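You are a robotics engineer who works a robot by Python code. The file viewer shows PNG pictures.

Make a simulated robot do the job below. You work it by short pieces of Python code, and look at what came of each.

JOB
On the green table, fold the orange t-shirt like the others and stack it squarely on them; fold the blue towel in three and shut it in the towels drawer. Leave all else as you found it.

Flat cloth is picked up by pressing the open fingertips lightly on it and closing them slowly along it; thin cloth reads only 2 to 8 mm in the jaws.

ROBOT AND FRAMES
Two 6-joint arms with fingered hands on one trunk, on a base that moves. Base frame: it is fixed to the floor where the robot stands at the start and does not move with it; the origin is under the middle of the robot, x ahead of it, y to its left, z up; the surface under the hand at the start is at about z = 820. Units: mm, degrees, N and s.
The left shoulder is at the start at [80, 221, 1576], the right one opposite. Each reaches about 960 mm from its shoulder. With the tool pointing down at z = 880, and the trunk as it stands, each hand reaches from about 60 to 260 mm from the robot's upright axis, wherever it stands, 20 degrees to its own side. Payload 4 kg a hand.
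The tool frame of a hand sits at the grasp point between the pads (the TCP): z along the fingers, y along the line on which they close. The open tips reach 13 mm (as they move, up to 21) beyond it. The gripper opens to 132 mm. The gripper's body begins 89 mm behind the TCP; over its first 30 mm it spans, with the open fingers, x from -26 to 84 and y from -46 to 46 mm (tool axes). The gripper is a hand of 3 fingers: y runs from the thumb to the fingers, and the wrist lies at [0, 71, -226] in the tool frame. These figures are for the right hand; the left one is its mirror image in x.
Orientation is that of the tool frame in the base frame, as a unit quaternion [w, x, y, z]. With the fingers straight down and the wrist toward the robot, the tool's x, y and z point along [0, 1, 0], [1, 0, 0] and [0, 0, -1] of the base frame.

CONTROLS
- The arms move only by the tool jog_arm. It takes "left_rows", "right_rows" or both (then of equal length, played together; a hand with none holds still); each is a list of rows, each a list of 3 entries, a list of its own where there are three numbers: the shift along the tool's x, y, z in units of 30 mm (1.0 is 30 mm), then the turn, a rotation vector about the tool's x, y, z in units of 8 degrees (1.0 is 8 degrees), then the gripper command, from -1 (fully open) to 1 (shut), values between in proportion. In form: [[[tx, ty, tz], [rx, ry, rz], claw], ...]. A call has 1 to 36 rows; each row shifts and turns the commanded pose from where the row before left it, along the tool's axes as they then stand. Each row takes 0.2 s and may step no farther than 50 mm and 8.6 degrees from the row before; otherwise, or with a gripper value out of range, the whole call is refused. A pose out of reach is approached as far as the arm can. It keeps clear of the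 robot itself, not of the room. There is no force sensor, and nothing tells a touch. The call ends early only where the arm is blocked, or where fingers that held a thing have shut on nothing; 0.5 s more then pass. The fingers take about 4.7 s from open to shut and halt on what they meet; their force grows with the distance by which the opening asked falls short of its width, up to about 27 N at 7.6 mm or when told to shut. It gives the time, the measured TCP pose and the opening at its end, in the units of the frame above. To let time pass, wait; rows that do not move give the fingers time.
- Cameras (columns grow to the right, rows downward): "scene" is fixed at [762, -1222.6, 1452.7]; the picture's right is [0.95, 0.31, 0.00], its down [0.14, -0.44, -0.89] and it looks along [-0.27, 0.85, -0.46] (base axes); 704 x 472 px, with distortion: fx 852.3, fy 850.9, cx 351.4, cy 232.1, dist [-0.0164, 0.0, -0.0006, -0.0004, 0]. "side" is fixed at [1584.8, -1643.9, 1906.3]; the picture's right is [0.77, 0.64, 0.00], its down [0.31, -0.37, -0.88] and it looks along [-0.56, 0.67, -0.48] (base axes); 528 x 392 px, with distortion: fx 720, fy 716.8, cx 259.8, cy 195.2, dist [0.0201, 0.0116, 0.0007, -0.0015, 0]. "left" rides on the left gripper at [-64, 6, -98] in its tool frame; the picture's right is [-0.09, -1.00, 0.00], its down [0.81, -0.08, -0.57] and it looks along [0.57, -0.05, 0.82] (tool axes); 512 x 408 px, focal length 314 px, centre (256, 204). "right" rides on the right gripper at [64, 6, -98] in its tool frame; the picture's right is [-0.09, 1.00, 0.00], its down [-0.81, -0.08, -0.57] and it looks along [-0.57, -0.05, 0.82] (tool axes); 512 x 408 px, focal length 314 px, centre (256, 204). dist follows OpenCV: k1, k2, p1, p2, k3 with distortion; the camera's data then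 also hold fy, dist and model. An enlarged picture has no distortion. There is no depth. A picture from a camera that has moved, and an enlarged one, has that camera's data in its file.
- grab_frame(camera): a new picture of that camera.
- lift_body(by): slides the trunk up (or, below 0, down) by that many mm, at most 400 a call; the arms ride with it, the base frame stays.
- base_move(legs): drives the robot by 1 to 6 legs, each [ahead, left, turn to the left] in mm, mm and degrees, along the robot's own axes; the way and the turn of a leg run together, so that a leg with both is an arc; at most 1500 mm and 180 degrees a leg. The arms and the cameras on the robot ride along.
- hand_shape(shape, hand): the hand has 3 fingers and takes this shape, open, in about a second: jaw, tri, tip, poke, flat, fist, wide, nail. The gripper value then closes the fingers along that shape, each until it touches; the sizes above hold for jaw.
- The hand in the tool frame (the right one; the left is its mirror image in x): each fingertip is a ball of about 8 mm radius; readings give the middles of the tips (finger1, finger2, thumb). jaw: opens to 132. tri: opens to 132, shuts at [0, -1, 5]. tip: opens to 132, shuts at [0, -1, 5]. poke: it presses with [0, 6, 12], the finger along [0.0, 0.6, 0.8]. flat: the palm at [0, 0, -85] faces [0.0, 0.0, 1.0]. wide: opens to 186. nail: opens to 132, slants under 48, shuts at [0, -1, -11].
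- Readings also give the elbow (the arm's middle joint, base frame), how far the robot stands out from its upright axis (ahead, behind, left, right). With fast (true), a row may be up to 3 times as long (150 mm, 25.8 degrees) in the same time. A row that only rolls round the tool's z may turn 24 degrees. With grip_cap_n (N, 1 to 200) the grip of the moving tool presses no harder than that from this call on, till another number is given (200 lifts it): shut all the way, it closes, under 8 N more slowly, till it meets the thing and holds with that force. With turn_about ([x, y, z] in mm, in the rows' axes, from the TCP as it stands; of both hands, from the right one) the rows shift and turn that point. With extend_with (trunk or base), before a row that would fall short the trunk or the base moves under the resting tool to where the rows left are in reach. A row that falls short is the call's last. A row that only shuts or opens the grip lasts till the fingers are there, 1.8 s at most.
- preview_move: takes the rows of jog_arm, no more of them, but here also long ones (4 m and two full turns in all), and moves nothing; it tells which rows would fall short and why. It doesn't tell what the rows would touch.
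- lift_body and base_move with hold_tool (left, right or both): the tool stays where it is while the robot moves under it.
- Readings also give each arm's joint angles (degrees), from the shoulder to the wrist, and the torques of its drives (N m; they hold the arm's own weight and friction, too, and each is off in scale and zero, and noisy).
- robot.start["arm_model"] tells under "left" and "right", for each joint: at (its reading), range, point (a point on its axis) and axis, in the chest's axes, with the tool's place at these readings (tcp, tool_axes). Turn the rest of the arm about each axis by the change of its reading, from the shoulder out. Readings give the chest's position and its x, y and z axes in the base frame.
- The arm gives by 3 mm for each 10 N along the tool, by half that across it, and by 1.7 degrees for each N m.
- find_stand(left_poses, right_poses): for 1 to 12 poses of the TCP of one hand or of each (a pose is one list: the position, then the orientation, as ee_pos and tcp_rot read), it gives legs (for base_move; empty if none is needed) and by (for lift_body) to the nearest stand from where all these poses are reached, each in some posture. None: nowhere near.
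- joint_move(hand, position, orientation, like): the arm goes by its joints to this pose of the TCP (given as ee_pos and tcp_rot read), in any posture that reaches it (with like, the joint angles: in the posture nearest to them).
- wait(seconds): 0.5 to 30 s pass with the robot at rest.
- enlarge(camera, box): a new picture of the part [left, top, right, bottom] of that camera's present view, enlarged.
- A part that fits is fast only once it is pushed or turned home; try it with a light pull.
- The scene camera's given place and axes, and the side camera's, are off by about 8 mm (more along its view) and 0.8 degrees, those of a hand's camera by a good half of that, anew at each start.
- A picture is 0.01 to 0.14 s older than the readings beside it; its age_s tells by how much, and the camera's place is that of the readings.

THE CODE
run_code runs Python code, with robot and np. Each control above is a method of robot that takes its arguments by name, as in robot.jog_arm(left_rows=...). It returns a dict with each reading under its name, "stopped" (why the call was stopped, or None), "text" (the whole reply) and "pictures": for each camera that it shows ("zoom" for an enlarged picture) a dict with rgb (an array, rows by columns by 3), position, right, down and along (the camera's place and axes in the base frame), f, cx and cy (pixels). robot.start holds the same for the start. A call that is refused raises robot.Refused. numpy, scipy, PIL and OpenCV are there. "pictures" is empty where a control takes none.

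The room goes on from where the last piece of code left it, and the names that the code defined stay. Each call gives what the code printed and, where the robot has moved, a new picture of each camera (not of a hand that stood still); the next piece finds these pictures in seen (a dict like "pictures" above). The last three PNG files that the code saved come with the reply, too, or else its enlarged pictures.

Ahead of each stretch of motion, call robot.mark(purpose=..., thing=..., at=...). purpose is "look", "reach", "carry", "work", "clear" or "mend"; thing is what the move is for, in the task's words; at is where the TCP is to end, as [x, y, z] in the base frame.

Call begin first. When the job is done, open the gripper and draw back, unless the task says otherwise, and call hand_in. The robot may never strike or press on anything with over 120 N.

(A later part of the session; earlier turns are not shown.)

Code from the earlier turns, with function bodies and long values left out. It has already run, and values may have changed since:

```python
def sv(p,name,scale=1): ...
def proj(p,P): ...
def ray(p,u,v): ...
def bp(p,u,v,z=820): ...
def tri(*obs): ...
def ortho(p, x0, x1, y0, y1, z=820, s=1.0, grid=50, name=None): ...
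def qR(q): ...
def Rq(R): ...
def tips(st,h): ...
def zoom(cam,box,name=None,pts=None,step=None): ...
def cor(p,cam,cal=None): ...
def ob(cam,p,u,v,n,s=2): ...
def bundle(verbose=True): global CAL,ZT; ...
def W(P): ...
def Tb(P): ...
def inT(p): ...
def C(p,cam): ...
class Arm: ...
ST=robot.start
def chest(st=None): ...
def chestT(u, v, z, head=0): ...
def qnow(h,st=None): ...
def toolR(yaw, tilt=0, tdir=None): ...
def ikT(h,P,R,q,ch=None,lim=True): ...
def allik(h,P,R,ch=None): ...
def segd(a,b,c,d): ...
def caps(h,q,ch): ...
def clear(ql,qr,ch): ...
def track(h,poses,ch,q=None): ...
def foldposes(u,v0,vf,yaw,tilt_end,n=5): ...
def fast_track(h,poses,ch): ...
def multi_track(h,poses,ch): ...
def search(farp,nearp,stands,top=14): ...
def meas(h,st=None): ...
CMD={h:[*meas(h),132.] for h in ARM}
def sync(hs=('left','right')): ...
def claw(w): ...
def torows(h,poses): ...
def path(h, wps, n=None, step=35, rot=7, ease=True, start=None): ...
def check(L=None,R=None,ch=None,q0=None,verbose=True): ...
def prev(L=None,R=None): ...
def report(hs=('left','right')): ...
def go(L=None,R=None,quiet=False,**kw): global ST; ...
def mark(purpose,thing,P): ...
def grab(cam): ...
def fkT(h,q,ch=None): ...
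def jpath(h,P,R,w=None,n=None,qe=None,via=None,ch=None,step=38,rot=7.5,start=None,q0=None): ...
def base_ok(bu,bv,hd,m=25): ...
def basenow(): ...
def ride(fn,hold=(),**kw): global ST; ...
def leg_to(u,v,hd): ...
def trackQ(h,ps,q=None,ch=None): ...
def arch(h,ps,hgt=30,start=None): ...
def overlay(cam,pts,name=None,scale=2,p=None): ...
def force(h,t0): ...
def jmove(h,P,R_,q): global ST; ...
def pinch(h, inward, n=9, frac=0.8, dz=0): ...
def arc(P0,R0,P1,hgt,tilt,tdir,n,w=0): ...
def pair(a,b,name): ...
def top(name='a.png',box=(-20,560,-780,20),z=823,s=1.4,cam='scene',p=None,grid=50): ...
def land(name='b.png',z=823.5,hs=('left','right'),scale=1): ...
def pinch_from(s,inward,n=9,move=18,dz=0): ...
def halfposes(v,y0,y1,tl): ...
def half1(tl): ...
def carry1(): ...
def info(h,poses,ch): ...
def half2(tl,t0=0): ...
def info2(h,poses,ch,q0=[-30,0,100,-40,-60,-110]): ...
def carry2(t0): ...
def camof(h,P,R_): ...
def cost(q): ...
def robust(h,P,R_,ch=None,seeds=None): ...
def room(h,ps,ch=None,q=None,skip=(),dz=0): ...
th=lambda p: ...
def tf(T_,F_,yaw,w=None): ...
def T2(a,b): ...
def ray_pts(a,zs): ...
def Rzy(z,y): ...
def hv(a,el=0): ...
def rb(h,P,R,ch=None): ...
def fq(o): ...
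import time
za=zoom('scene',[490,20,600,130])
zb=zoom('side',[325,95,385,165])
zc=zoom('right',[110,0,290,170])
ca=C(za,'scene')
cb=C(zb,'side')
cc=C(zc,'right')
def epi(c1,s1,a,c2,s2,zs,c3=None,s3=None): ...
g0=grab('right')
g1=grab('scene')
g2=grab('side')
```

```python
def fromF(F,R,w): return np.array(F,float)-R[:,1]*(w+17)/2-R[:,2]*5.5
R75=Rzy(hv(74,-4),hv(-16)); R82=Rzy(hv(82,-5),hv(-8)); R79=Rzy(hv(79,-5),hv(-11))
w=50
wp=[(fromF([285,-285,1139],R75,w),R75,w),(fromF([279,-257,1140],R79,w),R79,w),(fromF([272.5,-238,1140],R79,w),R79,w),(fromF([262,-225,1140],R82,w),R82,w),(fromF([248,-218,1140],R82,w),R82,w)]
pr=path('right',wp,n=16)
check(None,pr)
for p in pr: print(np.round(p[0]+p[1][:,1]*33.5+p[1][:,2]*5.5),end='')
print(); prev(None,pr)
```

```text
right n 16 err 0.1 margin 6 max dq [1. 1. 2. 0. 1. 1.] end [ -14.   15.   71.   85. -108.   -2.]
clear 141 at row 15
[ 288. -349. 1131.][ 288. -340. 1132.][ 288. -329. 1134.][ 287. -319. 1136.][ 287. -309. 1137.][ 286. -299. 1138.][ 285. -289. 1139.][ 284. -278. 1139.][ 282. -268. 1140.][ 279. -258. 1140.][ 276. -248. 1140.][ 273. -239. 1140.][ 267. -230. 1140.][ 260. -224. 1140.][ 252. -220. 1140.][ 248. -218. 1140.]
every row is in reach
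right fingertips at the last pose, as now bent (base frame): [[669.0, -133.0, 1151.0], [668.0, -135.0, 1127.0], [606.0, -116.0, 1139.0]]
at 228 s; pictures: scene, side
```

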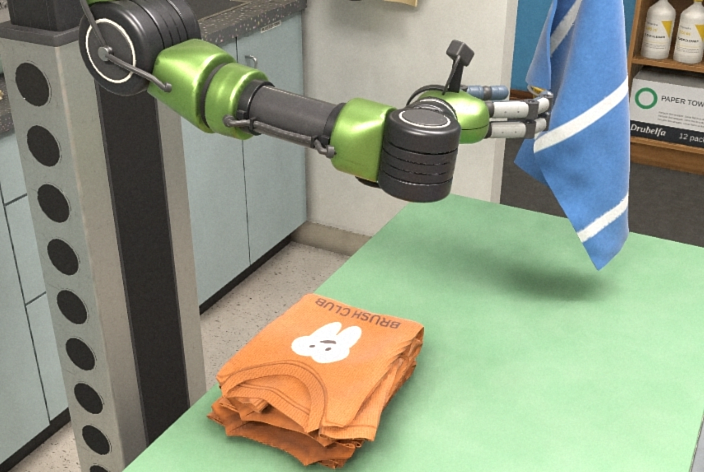

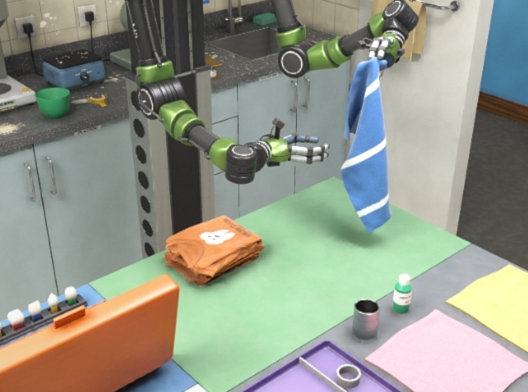

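```python
mark('reach','blue towel',pr[-1][0])
r=go(R=pr)
report()
za=zoom('scene',[490,20,600,130]); sv(za,'a.png',1.2)
```

```text
right at [ 214.5 -217.4 1139.5] off [ 0.4  1.3 -1. ] rot off 0.3 w 47.7 q [ -15.   15.   71.   85. -107.   -2.] tipz [1151.2 1126.7 1139.1]
left at [ 288.7 -187.4 1330. ] off [-1.3 -2.4  0. ] rot off 0.1 w 3.5 q [  21.   13.  112.   58. -106.  -58.] tipz [1331.6 1339.8 1329.2]
right at [ 214.5 -217.4 1139.5] off [ 0.4  1.3 -1. ] rot off 0.3 w 47.7 q [ -15.   15.   71.   85. -107.   -2.] tipz [1151.2 1126.7 1139.1]
at 232 s; pictures: scene, right, side, a.png
```

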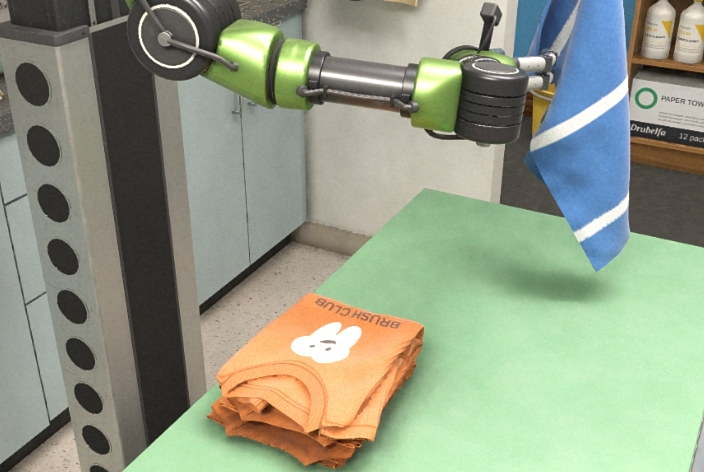

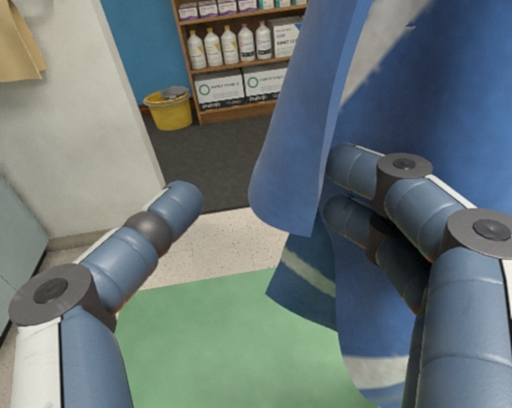

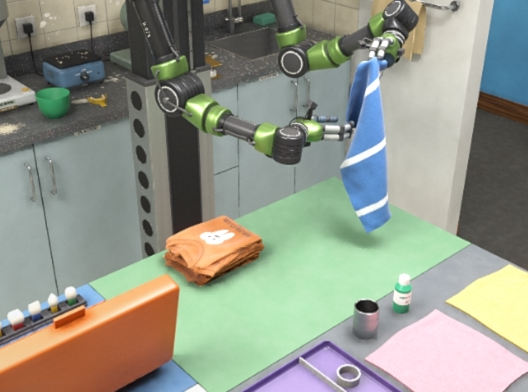

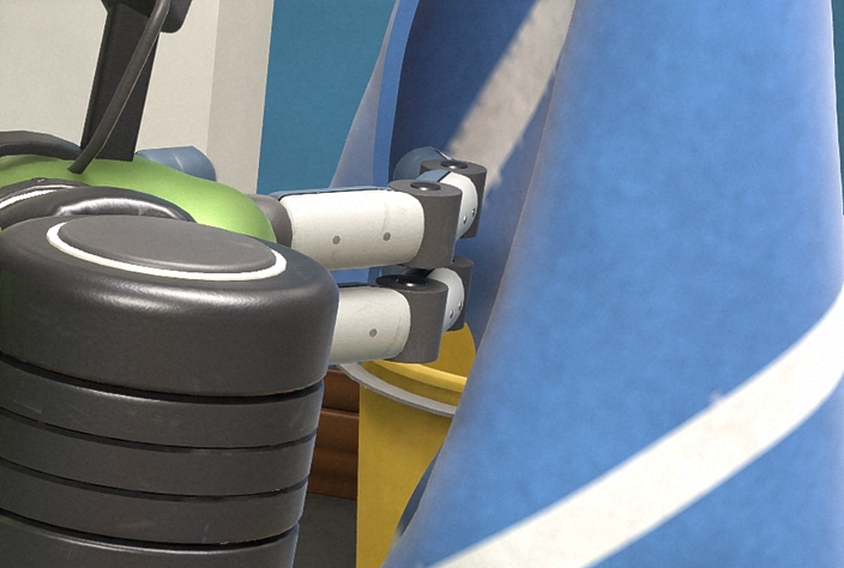

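```python
za=zoom('scene',[500,20,580,100]); zb=zoom('side',[325,95,385,165]); zc=zoom('right',[200,80,400,260])
sv(za,'a.png',1.3); sv(zb,'b.png',1.6); sv(zc,'c.png',1.6)
print([np.round(Tb(t),1) for t in tips(ST,'right')])
```

```text
[array([ 246.8, -214.9, 1151.2]), array([ 247.7, -217. , 1126.7]), array([ 181.8, -208.9, 1139.1])]
at 234 s; pictures: a.png, b.png, c.png
```

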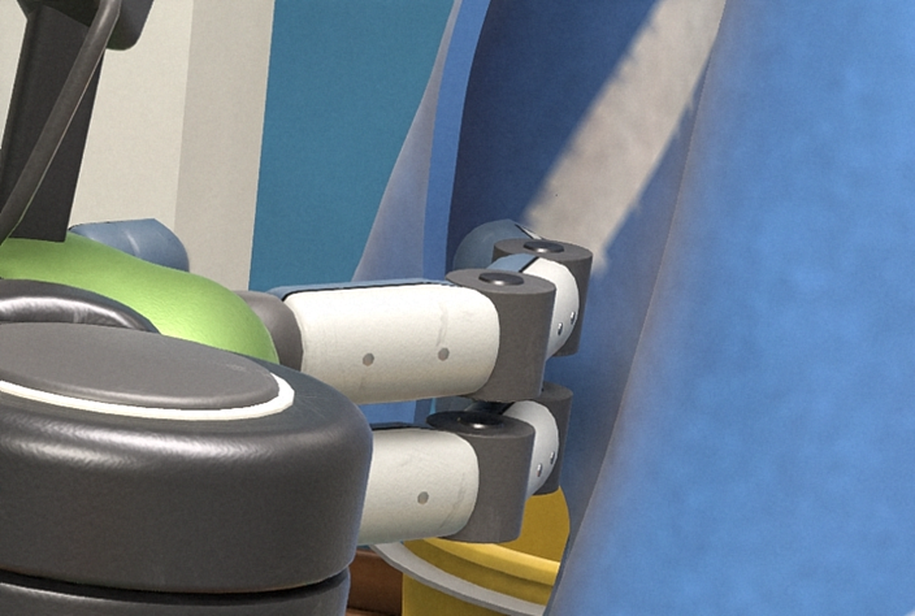

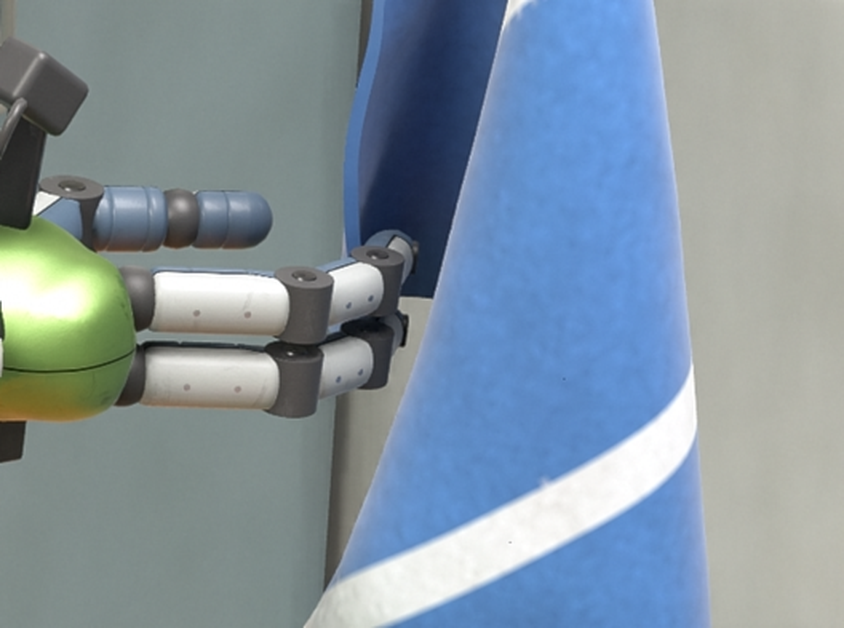

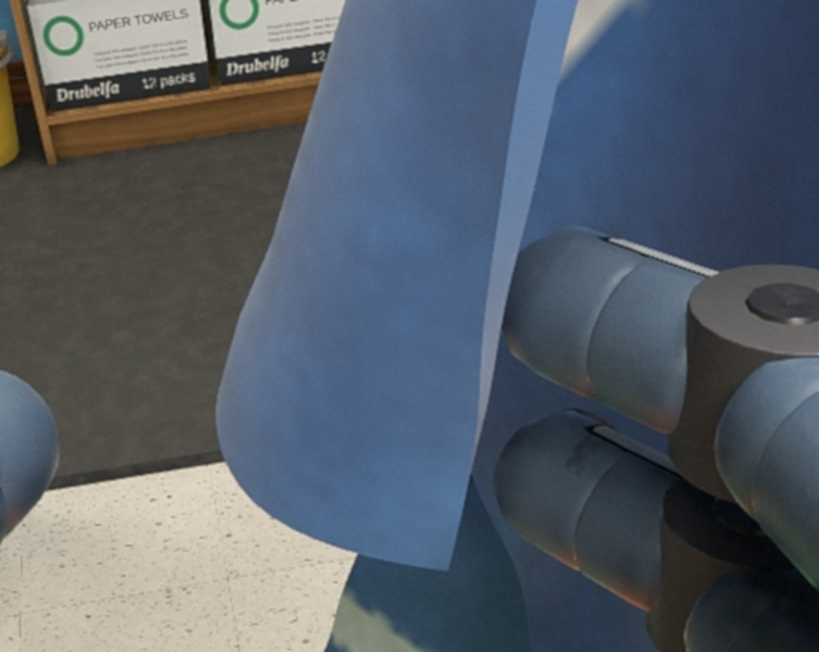

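```python
ca=C(za,'scene'); cb=C(zb,'side'); cc=C(zc,'right')
epi(ca,1.3,(436,230),cb,1.6,np.arange(1150,1170,2),cc,1.6)
epi(ca,1.3,(424,412),cb,1.6,np.arange(1120,1140,2),cc,1.6)
for a in [(450,570),(350,550),(270,510),(220,440)]:
    print(a,[np.round(bp(cc,a[0]/1.6,a[1]/1.6,z)) for z in (1112,1118,1124)])
for t in tips(ST,'right'): print(np.round(np.array(proj(cc,Tb(t))).ravel()[:2]*1.6),np.round(np.array(proj(ca,Tb(t))).ravel()[:2]*1.3))
```

```text
(436, 230)
    [ 232. -197. 1150.] [395. 223.] [382. 238.]
    [ 234. -204. 1152.] [384. 225.] [413. 251.]
    [ 236. -211. 1154.] [373. 226.] [447. 265.]
    [ 238. -218. 1156.] [362. 228.] [486. 281.]
    [ 240. -225. 1158.] [351. 230.] [529. 298.]
    [ 241. -232. 1160.] [340. 232.] [578. 318.]
    [ 243. -239. 1162.] [329. 234.] [634. 341.]
    [ 245. -246. 1164.] [318. 236.] [699. 367.]
    [ 247. -253. 1166.] [306. 237.] [775. 398.]
    [ 249. -260. 1168.] [295. 239.] [864. 434.]
(424, 412)
    [ 235. -203. 1120.] [382. 323.] [418. 463.]
    [ 236. -209. 1122.] [372. 325.] [445. 482.]
    [ 238. -216. 1124.] [363. 326.] [474. 502.]
    [ 240. -222. 1126.] [353. 327.] [505. 524.]
    [ 242. -228. 1128.] [343. 329.] [540. 549.]
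    [ 243. -235. 1130.] [333. 330.] [579. 576.]
    [ 245. -241. 1132.] [322. 331.] [622. 606.]
    [ 247. -248. 1134.] [312. 333.] [669. 639.]
    [ 248. -254. 1136.] [302. 334.] [723. 677.]
    [ 250. -260. 1138.] [292. 336.] [784. 719.]
(450, 570) [array([ 236., -215., 1112.]), array([ 234., -220., 1118.]), array([ 233., -226., 1124.])]
(350, 550) [array([ 224., -208., 1112.]), array([ 223., -214., 1118.]), array([ 222., -220., 1124.])]
(270, 510) [array([ 215., -199., 1112.]), array([ 215., -205., 1118.]), array([ 215., -211., 1124.])]
(220, 440) [array([ 211., -182., 1112.]), array([ 210., -189., 1118.]), array([ 210., -197., 1124.])]
[561. 290.] [492. 260.]
[558. 479.] [479. 406.]
[-35. 446.] [127. 272.]
at 234 s; pictures: none, as the robot has not moved
```

```python
P0,R0,w0=CMD['right']
pr=path('right',[(P0+np.array([6,8,0.5]),R0,w0),(P0+np.array([8,18,1]),R0,w0)],n=5)
check(None,pr)
r=go(R=pr)
report()
za=zoom('scene',[500,10,580,90]); zc=zoom('right',[200,80,400,260])
sv(za,'a.png',1.3); sv(zc,'c.png',1.6)
```

```text
right n 5 err 0.1 margin 8 max dq [1. 1. 1. 0. 1. 1.] end [ -16.   17.   68.   85. -106.   -3.]
clear 126 at row 5
right at [ 222.1 -199.3 1140.2] off [ 0.1  1.5 -1.3] rot off 0.2 w 47.7 q [ -16.   17.   68.   85. -105.   -2.] tipz [1151.9 1127.4 1139.8]
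left at [ 288.9 -187.2 1329.9] off [-1.1 -2.2 -0.1] rot off 0.1 w 3.5 q [  21.   13.  112.   58. -106.  -58.] tipz [1331.5 1339.8 1329.1]
right at [ 222.1 -199.3 1140.2] off [ 0.1  1.5 -1.3] rot off 0.2 w 47.7 q [ -16.   17.   68.   85. -105.   -2.] tipz [1151.9 1127.4 1139.8]
at 235 s; pictures: scene, right, side, a.png, c.png
```

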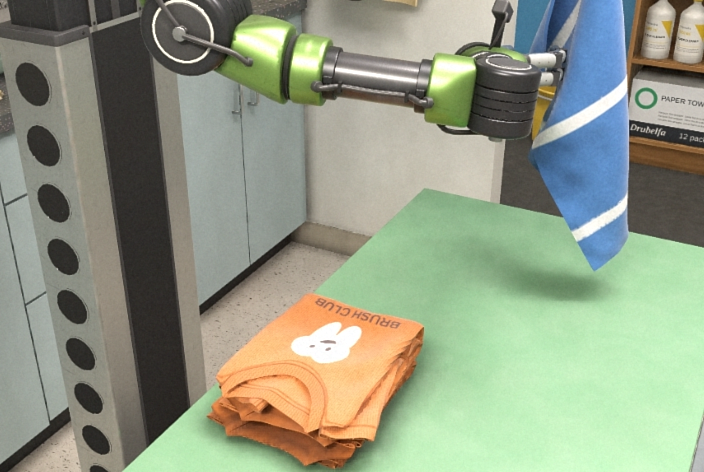

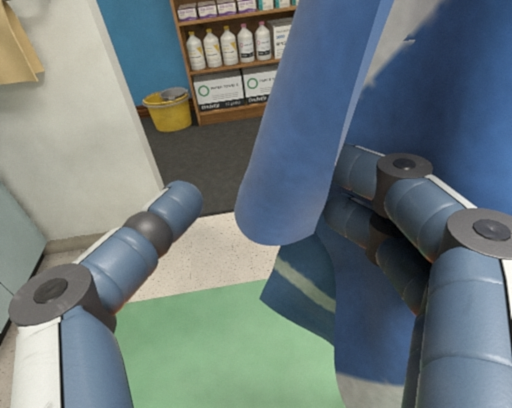

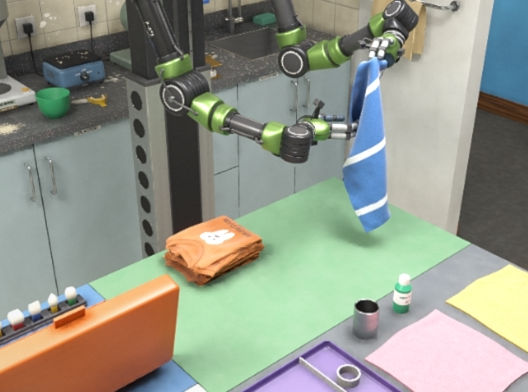

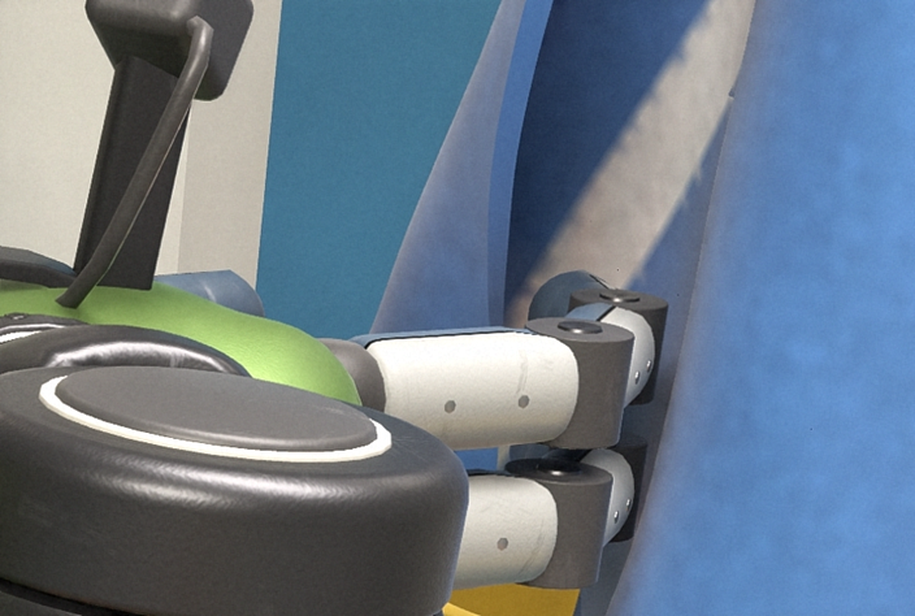

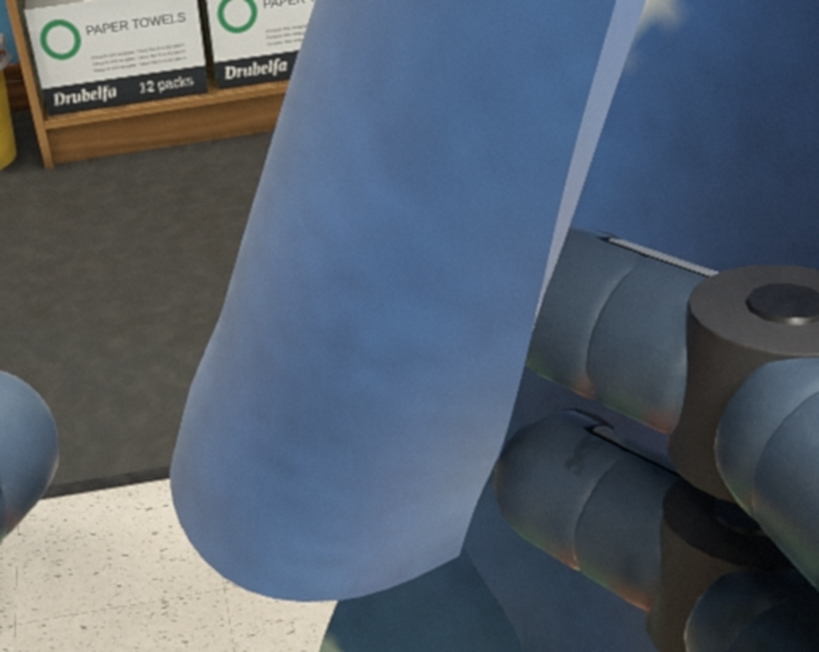

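```python
time.sleep(1.5)
za=zoom('scene',[500,10,580,90]); zb=zoom('side',[330,105,375,150]); zc=zoom('right',[200,80,400,260])
sv(za,'a.png',1.3); sv(zb,'b.png',1.6); sv(zc,'c.png',1.6)
ca=C(za,'scene'); cb=C(zb,'side'); cc=C(zc,'right')
print([np.round(Tb(t),1) for t in tips(ST,'right')])
epi(ca,1.3,(497,300),cb,1.6,np.arange(1150,1164,2),cc,1.6)
epi(ca,1.3,(503,460),cb,1.6,np.arange(1120,1136,2),cc,1.6)
for a in [(462,553),(400,582),(310,600),(220,570),(172,480)]:
    print(a,[np.round(bp(cc,a[0]/1.6,a[1]/1.6,z)) for z in (1112,1118,1124)])
```

```text
[array([ 254.5, -196.6, 1151.9]), array([ 255.4, -198.8, 1127.4]), array([ 189.4, -190.8, 1139.8])]
(497, 300)
    [ 240. -188. 1150.] [478. 208.] [404. 289.]
    [ 242. -195. 1152.] [460. 210.] [437. 305.]
    [ 244. -202. 1154.] [443. 213.] [475. 324.]
    [ 246. -209. 1156.] [426. 216.] [517. 344.]
    [ 247. -217. 1158.] [409. 219.] [565. 368.]
    [ 249. -224. 1160.] [391. 222.] [620. 395.]
    [ 251. -231. 1162.] [373. 224.] [683. 426.]
(503, 460)
    [ 242. -181. 1120.] [502. 344.] [407. 450.]
    [ 244. -187. 1122.] [486. 346.] [433. 468.]
    [ 245. -194. 1124.] [471. 348.] [460. 488.]
    [ 247. -200. 1126.] [455. 350.] [490. 510.]
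    [ 249. -207. 1128.] [439. 352.] [524. 534.]
    [ 250. -213. 1130.] [423. 355.] [560. 560.]
    [ 252. -220. 1132.] [407. 357.] [601. 589.]
    [ 254. -226. 1134.] [391. 359.] [646. 622.]
(462, 553) [array([ 246., -193., 1112.]), array([ 244., -199., 1118.]), array([ 243., -204., 1124.])]
(400, 582) [array([ 237., -196., 1112.]), array([ 236., -202., 1118.]), array([ 235., -207., 1124.])]
(310, 600) [array([ 226., -197., 1112.]), array([ 225., -202., 1118.]), array([ 225., -207., 1124.])]
(220, 570) [array([ 215., -189., 1112.]), array([ 215., -195., 1118.]), array([ 215., -200., 1124.])]
(172, 480) [array([ 211., -170., 1112.]), array([ 211., -177., 1118.]), array([ 211., -183., 1124.])]
at 238 s; pictures: a.png, b.png, c.png
```

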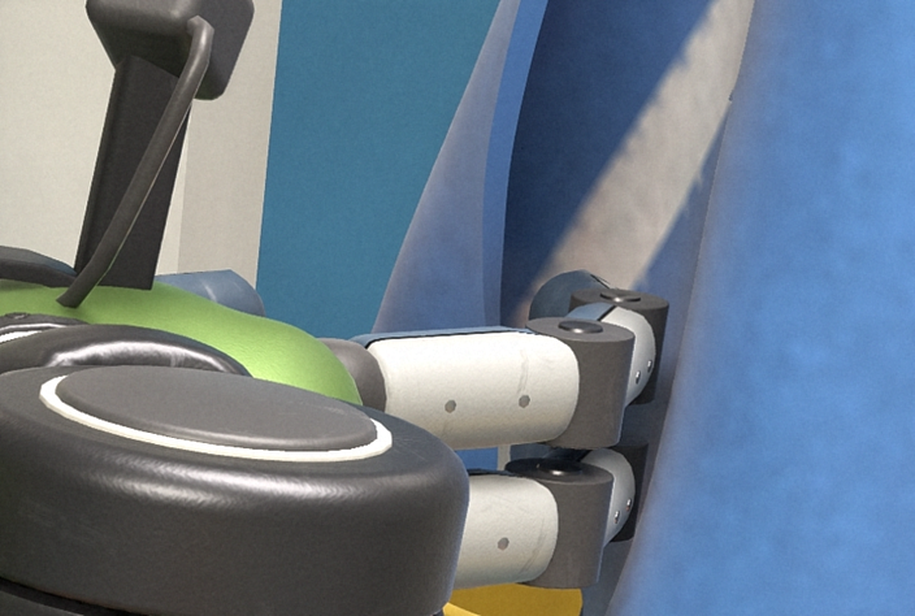

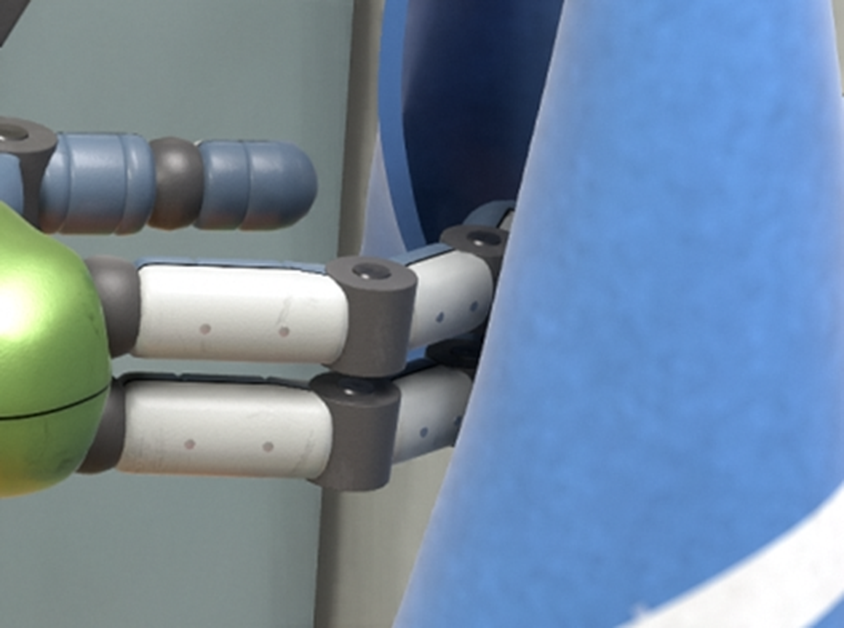

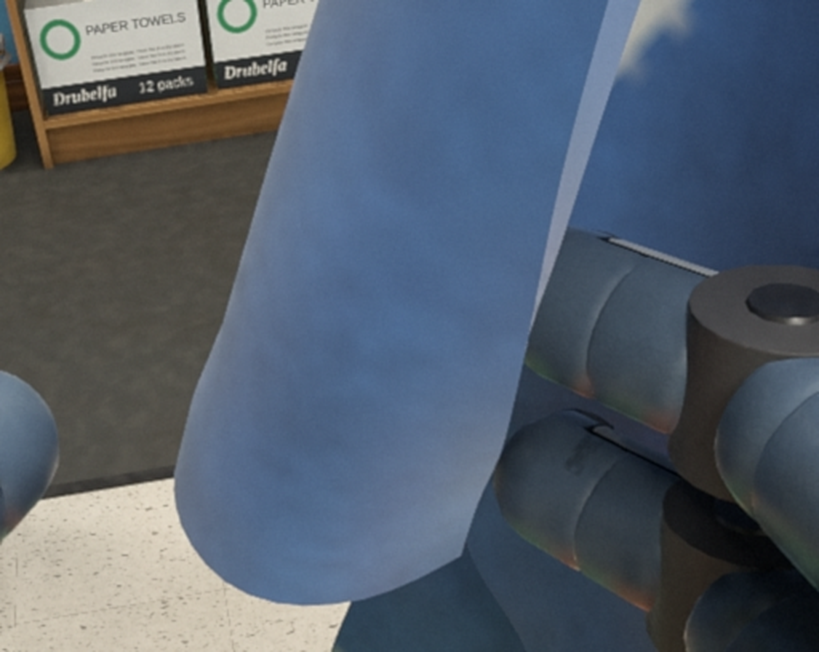

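```python
P0,R0,w0=CMD['right']
pr=path('right',[(P0+np.array([6,0,-7]),R0,72)],n=5)
check(None,pr)
r=go(R=pr)
report()
time.sleep(1)
za=zoom('scene',[500,10,580,90]); zc=zoom('right',[200,80,440,280])
sv(za,'a.png',1.3); sv(zc,'c.png',1.6)
```

```text
right n 5 err 0.1 margin 9 max dq [0. 0. 1. 0. 0. 1.] end [ -16.   19.   65.   84. -106.   -5.]
clear 124 at row 0
right at [ 228.3 -199.1 1133.7] off [ 0.2  1.6 -0.8] rot off 0.2 w 71.7 q [ -16.   18.   65.   84. -105.   -4.] tipz [1145.4 1121.  1133.4]
left at [ 288.9 -187.2 1329.9] off [-1.1 -2.2 -0.1] rot off 0.1 w 3.5 q [  21.   13.  112.   58. -106.  -58.] tipz [1331.5 1339.7 1329.1]
right at [ 228.3 -199.1 1133.7] off [ 0.2  1.6 -0.8] rot off 0.2 w 71.7 q [ -16.   18.   65.   84. -105.   -4.] tipz [1145.4 1121.  1133.4]
at 240 s; pictures: scene, right, side, a.png, c.png
```

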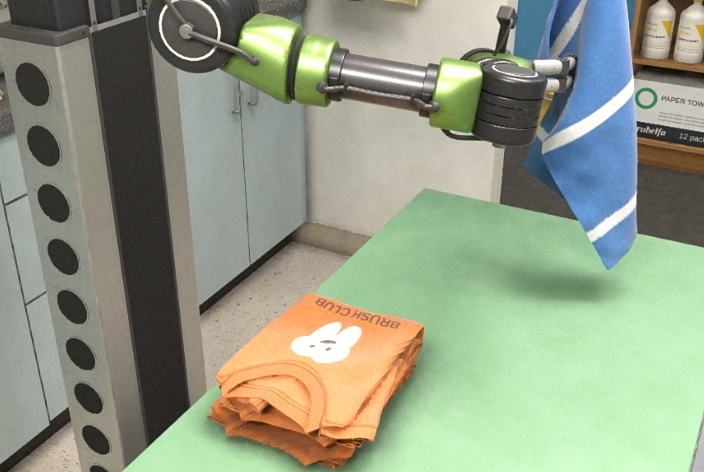

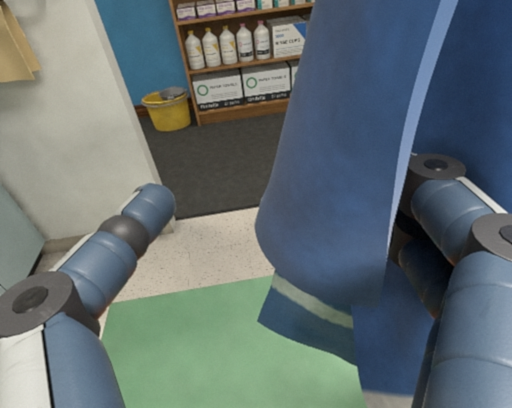

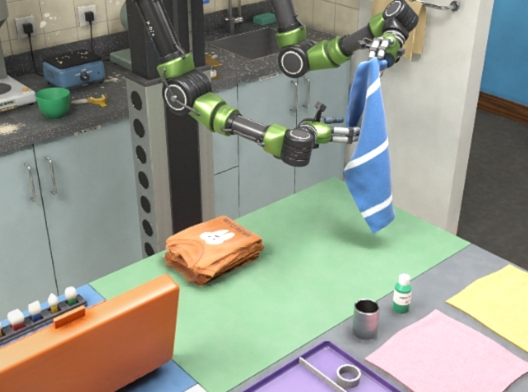

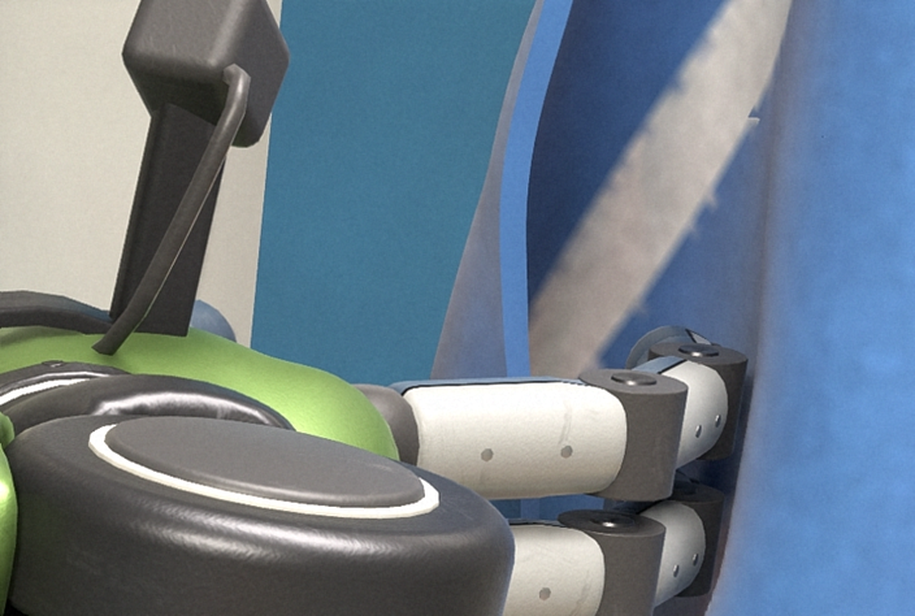

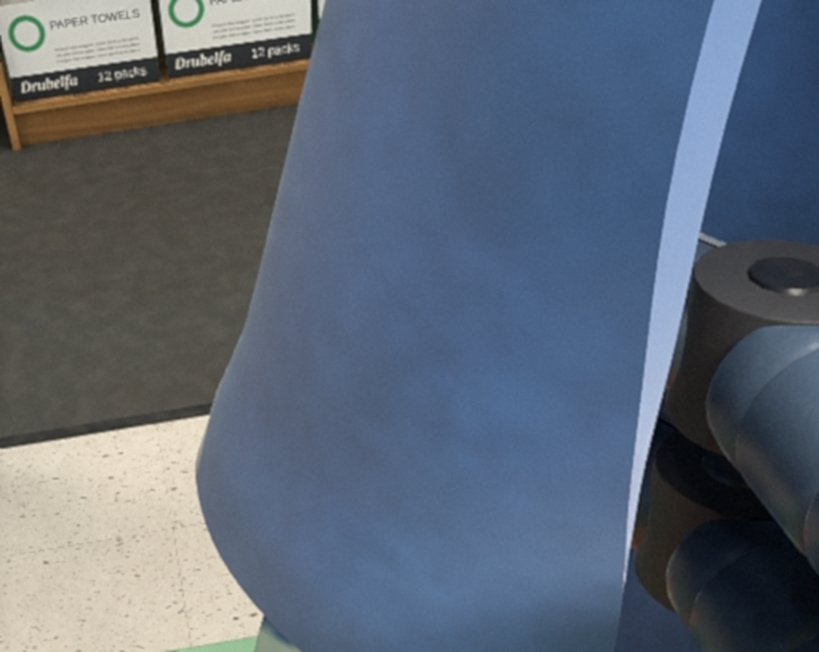

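```python
P0,R0,w0=CMD['right']
F0=P0+R0[:,1]*(w0+17)/2+R0[:,2]*5.5; F1=np.array([258,-215,1139.])
print(F0)
pr=[]
n=14
for i in range(1,n+1):
    t=i/n; w=w0*(1-t); s=min(1,t*1.5)
    F=F0+(F1-F0)*np.array([t,s,s])
    pr.append((fromF(F,R0,w),R0,w))
pr.append(pr[-1])
check(None,pr)
r=go(R=pr)
report()
print(ST['right_fingertips'])
zc=zoom('right',[150,60,410,300]); sv(zc,'c.png',1.6)
```

```text
[ 272.89 -201.53 1134.  ]
right n 15 err 0.1 margin 7 max dq [1. 1. 1. 0. 1. 1.] end [ -13.   21.   61.   84. -108.   -6.]
clear 126 at row 0
right at [ 249.2 -217.  1138.6] off [ 0.4  2.2 -0.9] rot off 0.2 w 12.8 q [ -14.   21.   62.   84. -108.   -5.] tipz [1150.3 1126.3 1138.9]
left at [ 289.  -187.3 1329.9] off [-1.  -2.3 -0.1] rot off 0.1 w 3.5 q [  21.   13.  112.   58. -106.  -58.] tipz [1331.5 1339.8 1329.1]
right at [ 249.2 -217.  1138.6] off [ 0.4  2.2 -0.9] rot off 0.2 w 12.8 q [ -14.   21.   62.   84. -108.   -5.] tipz [1150.3 1126.3 1138.9]
[[12.0, 7.7, 2.1], [-12.1, 9.1, 2.6], [0.2, -6.0, -1.1]]
at 246 s; pictures: scene, right, side, c.png
```

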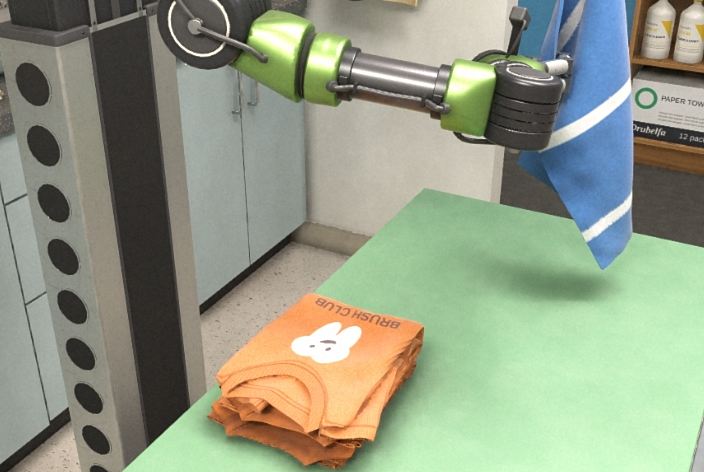

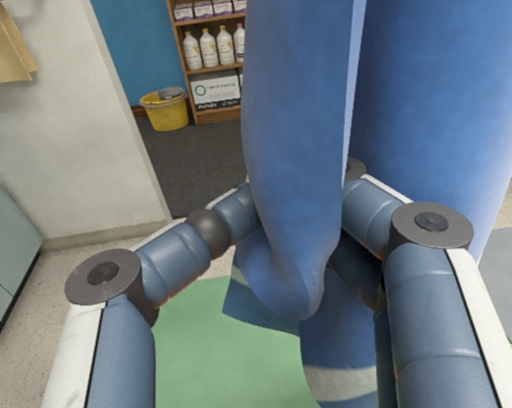

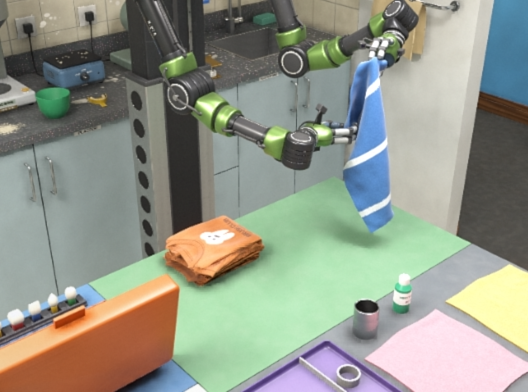

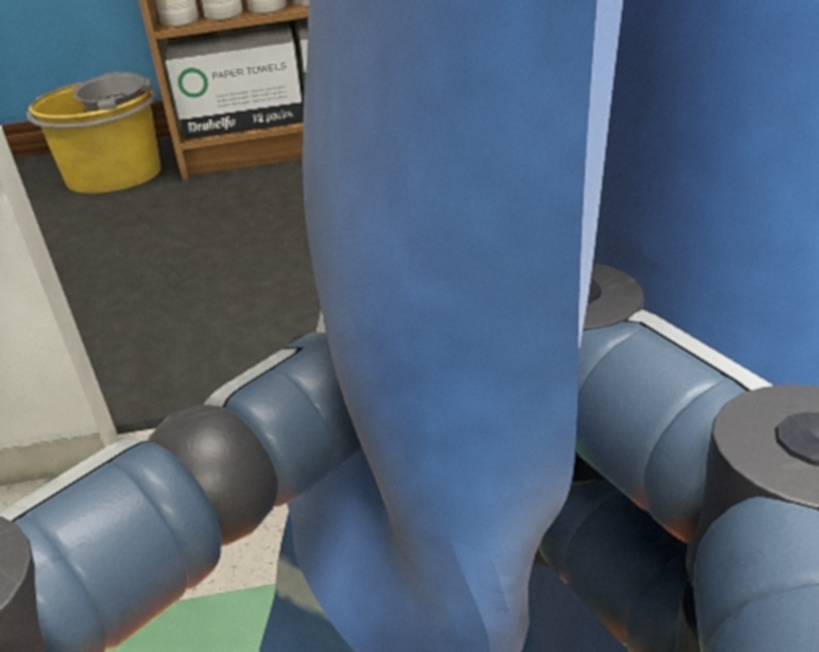

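```python
n=24
pl=path('left',[(np.array([262,-178,1258.]),toolR(-22,74),0)],n=n)
Rm=Rzy(hv(55,-12),hv(-20,40))
pr=path('right',[(np.array([250,-315,1170.]),Rm,0),(np.array([258,-385,1258.]),toolR(18,74),0)],n=n)
check(pl,pr)
print([int(np.linalg.norm(a[0]-b[0])) for a,b in zip(pl,pr)])
prev(pl,pr)
```

```text
left n 24 err 0.2 margin 9 max dq [1. 1. 2. 2. 0. 2.] end [  4.  -6. 136.  14. -99. -20.]
right n 24 err 0.1 margin 7 max dq [2. 2. 5. 5. 2. 1.] end [-24.  -4. 133.  -3. -96.   4.]
clear 106 at row 24
[196, 195, 193, 191, 189, 188, 187, 186, 185, 185, 185, 185, 185, 186, 186, 187, 188, 190, 192, 194, 197, 201, 205, 207]
every row is in reach
left fingertips at the last pose, as now bent (base frame): [[684.0, -113.0, 1259.0], [701.0, -95.0, 1265.0], [687.0, -101.0, 1257.0]]
right fingertips at the last pose, as now bent (base frame): [[654.0, -288.0, 1265.0], [659.0, -311.0, 1265.0], [649.0, -301.0, 1252.0]]
at 246 s; pictures: scene, side
```

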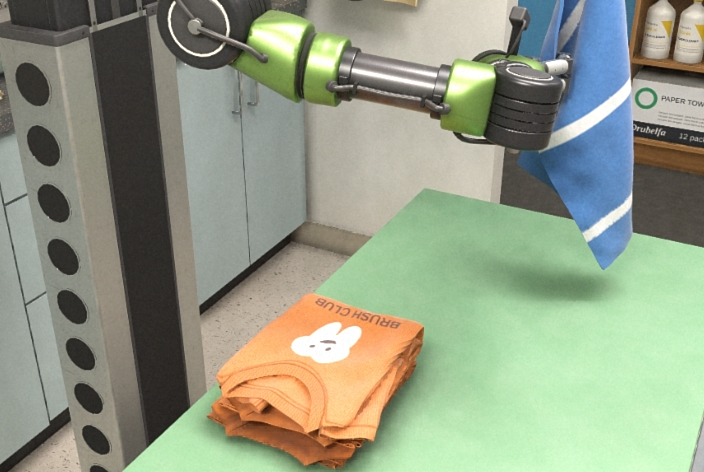

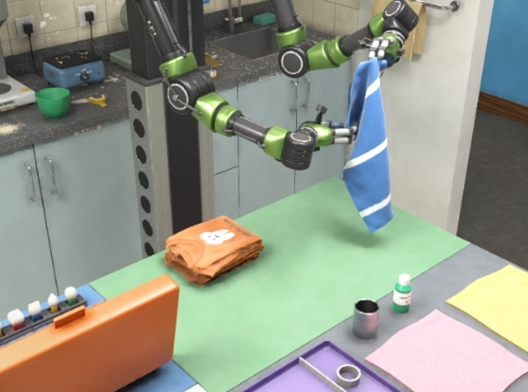

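```python
mark('work','blue towel',[258,-385,1258])
r=go(L=pl,R=pr)
report()
time.sleep(1.5)
zb=zoom('side',[240,40,440,260]); sv(zb,'b.png',1.8)
```

```text
left at [ 260.6 -180.8 1258.2] off [-1.4 -2.8  0.2] rot off 0.4 w 3.5 q [  4.  -6. 136.  15. -99. -20.] tipz [1258.9 1266.1 1257.9]
right at [ 258.5 -383.3 1257.5] off [ 0.5  1.7 -0.5] rot off 0.3 w 9.3 q [-24.  -3. 133.  -4. -96.   5.] tipz [1264.1 1265.2 1252.9]
left at [ 260.6 -180.8 1258.2] off [-1.4 -2.8  0.2] rot off 0.4 w 3.5 q [  4.  -6. 136.  15. -99. -20.] tipz [1258.9 1266.1 1257.9]
right at [ 258.5 -383.3 1257.5] off [ 0.5  1.7 -0.5] rot off 0.3 w 9.3 q [-24.  -3. 133.  -4. -96.   5.] tipz [1264.1 1265.2 1252.9]
at 253 s; pictures: scene, right, left, side, b.png
```

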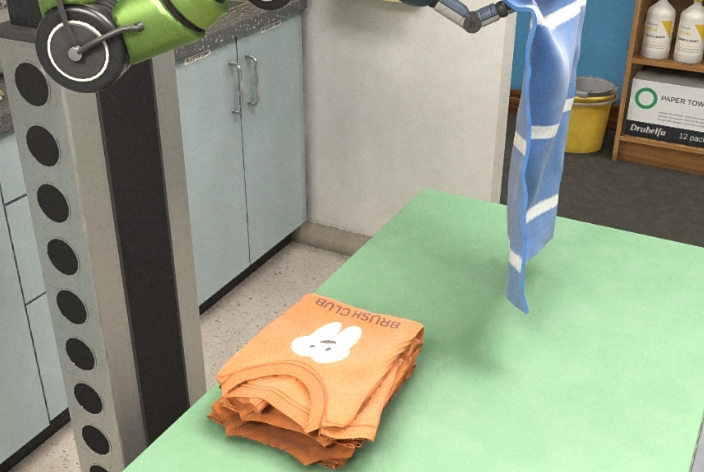

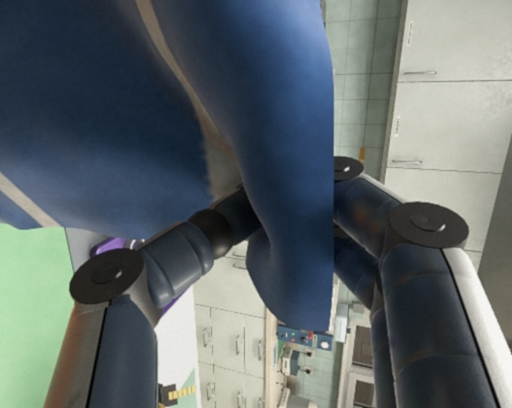

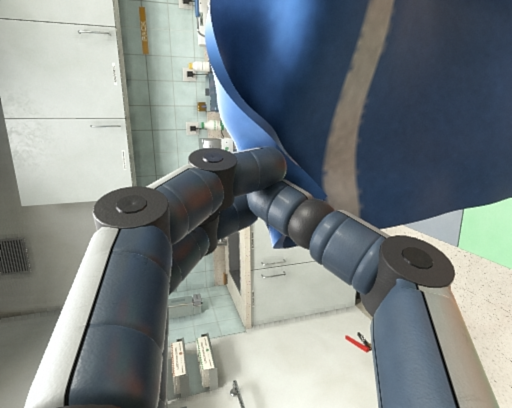

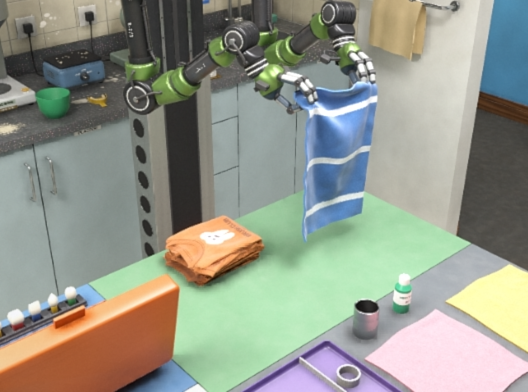

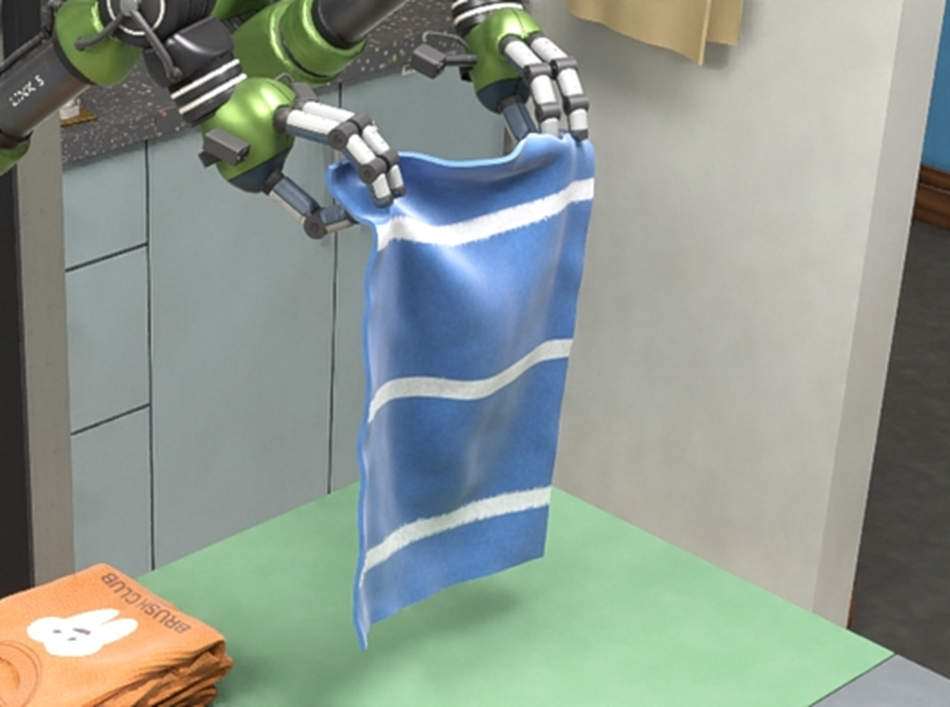

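```python
time.sleep(1.5)
za=zoom('scene',[400,0,660,330]); zb=zoom('side',[280,70,400,250])
sv(za,'a.png',1.9); sv(zb,'b.png',2.3)
ca=C(za,'scene'); cb=C(zb,'side')
```

```text
at 255 s; pictures: a.png, b.png
```

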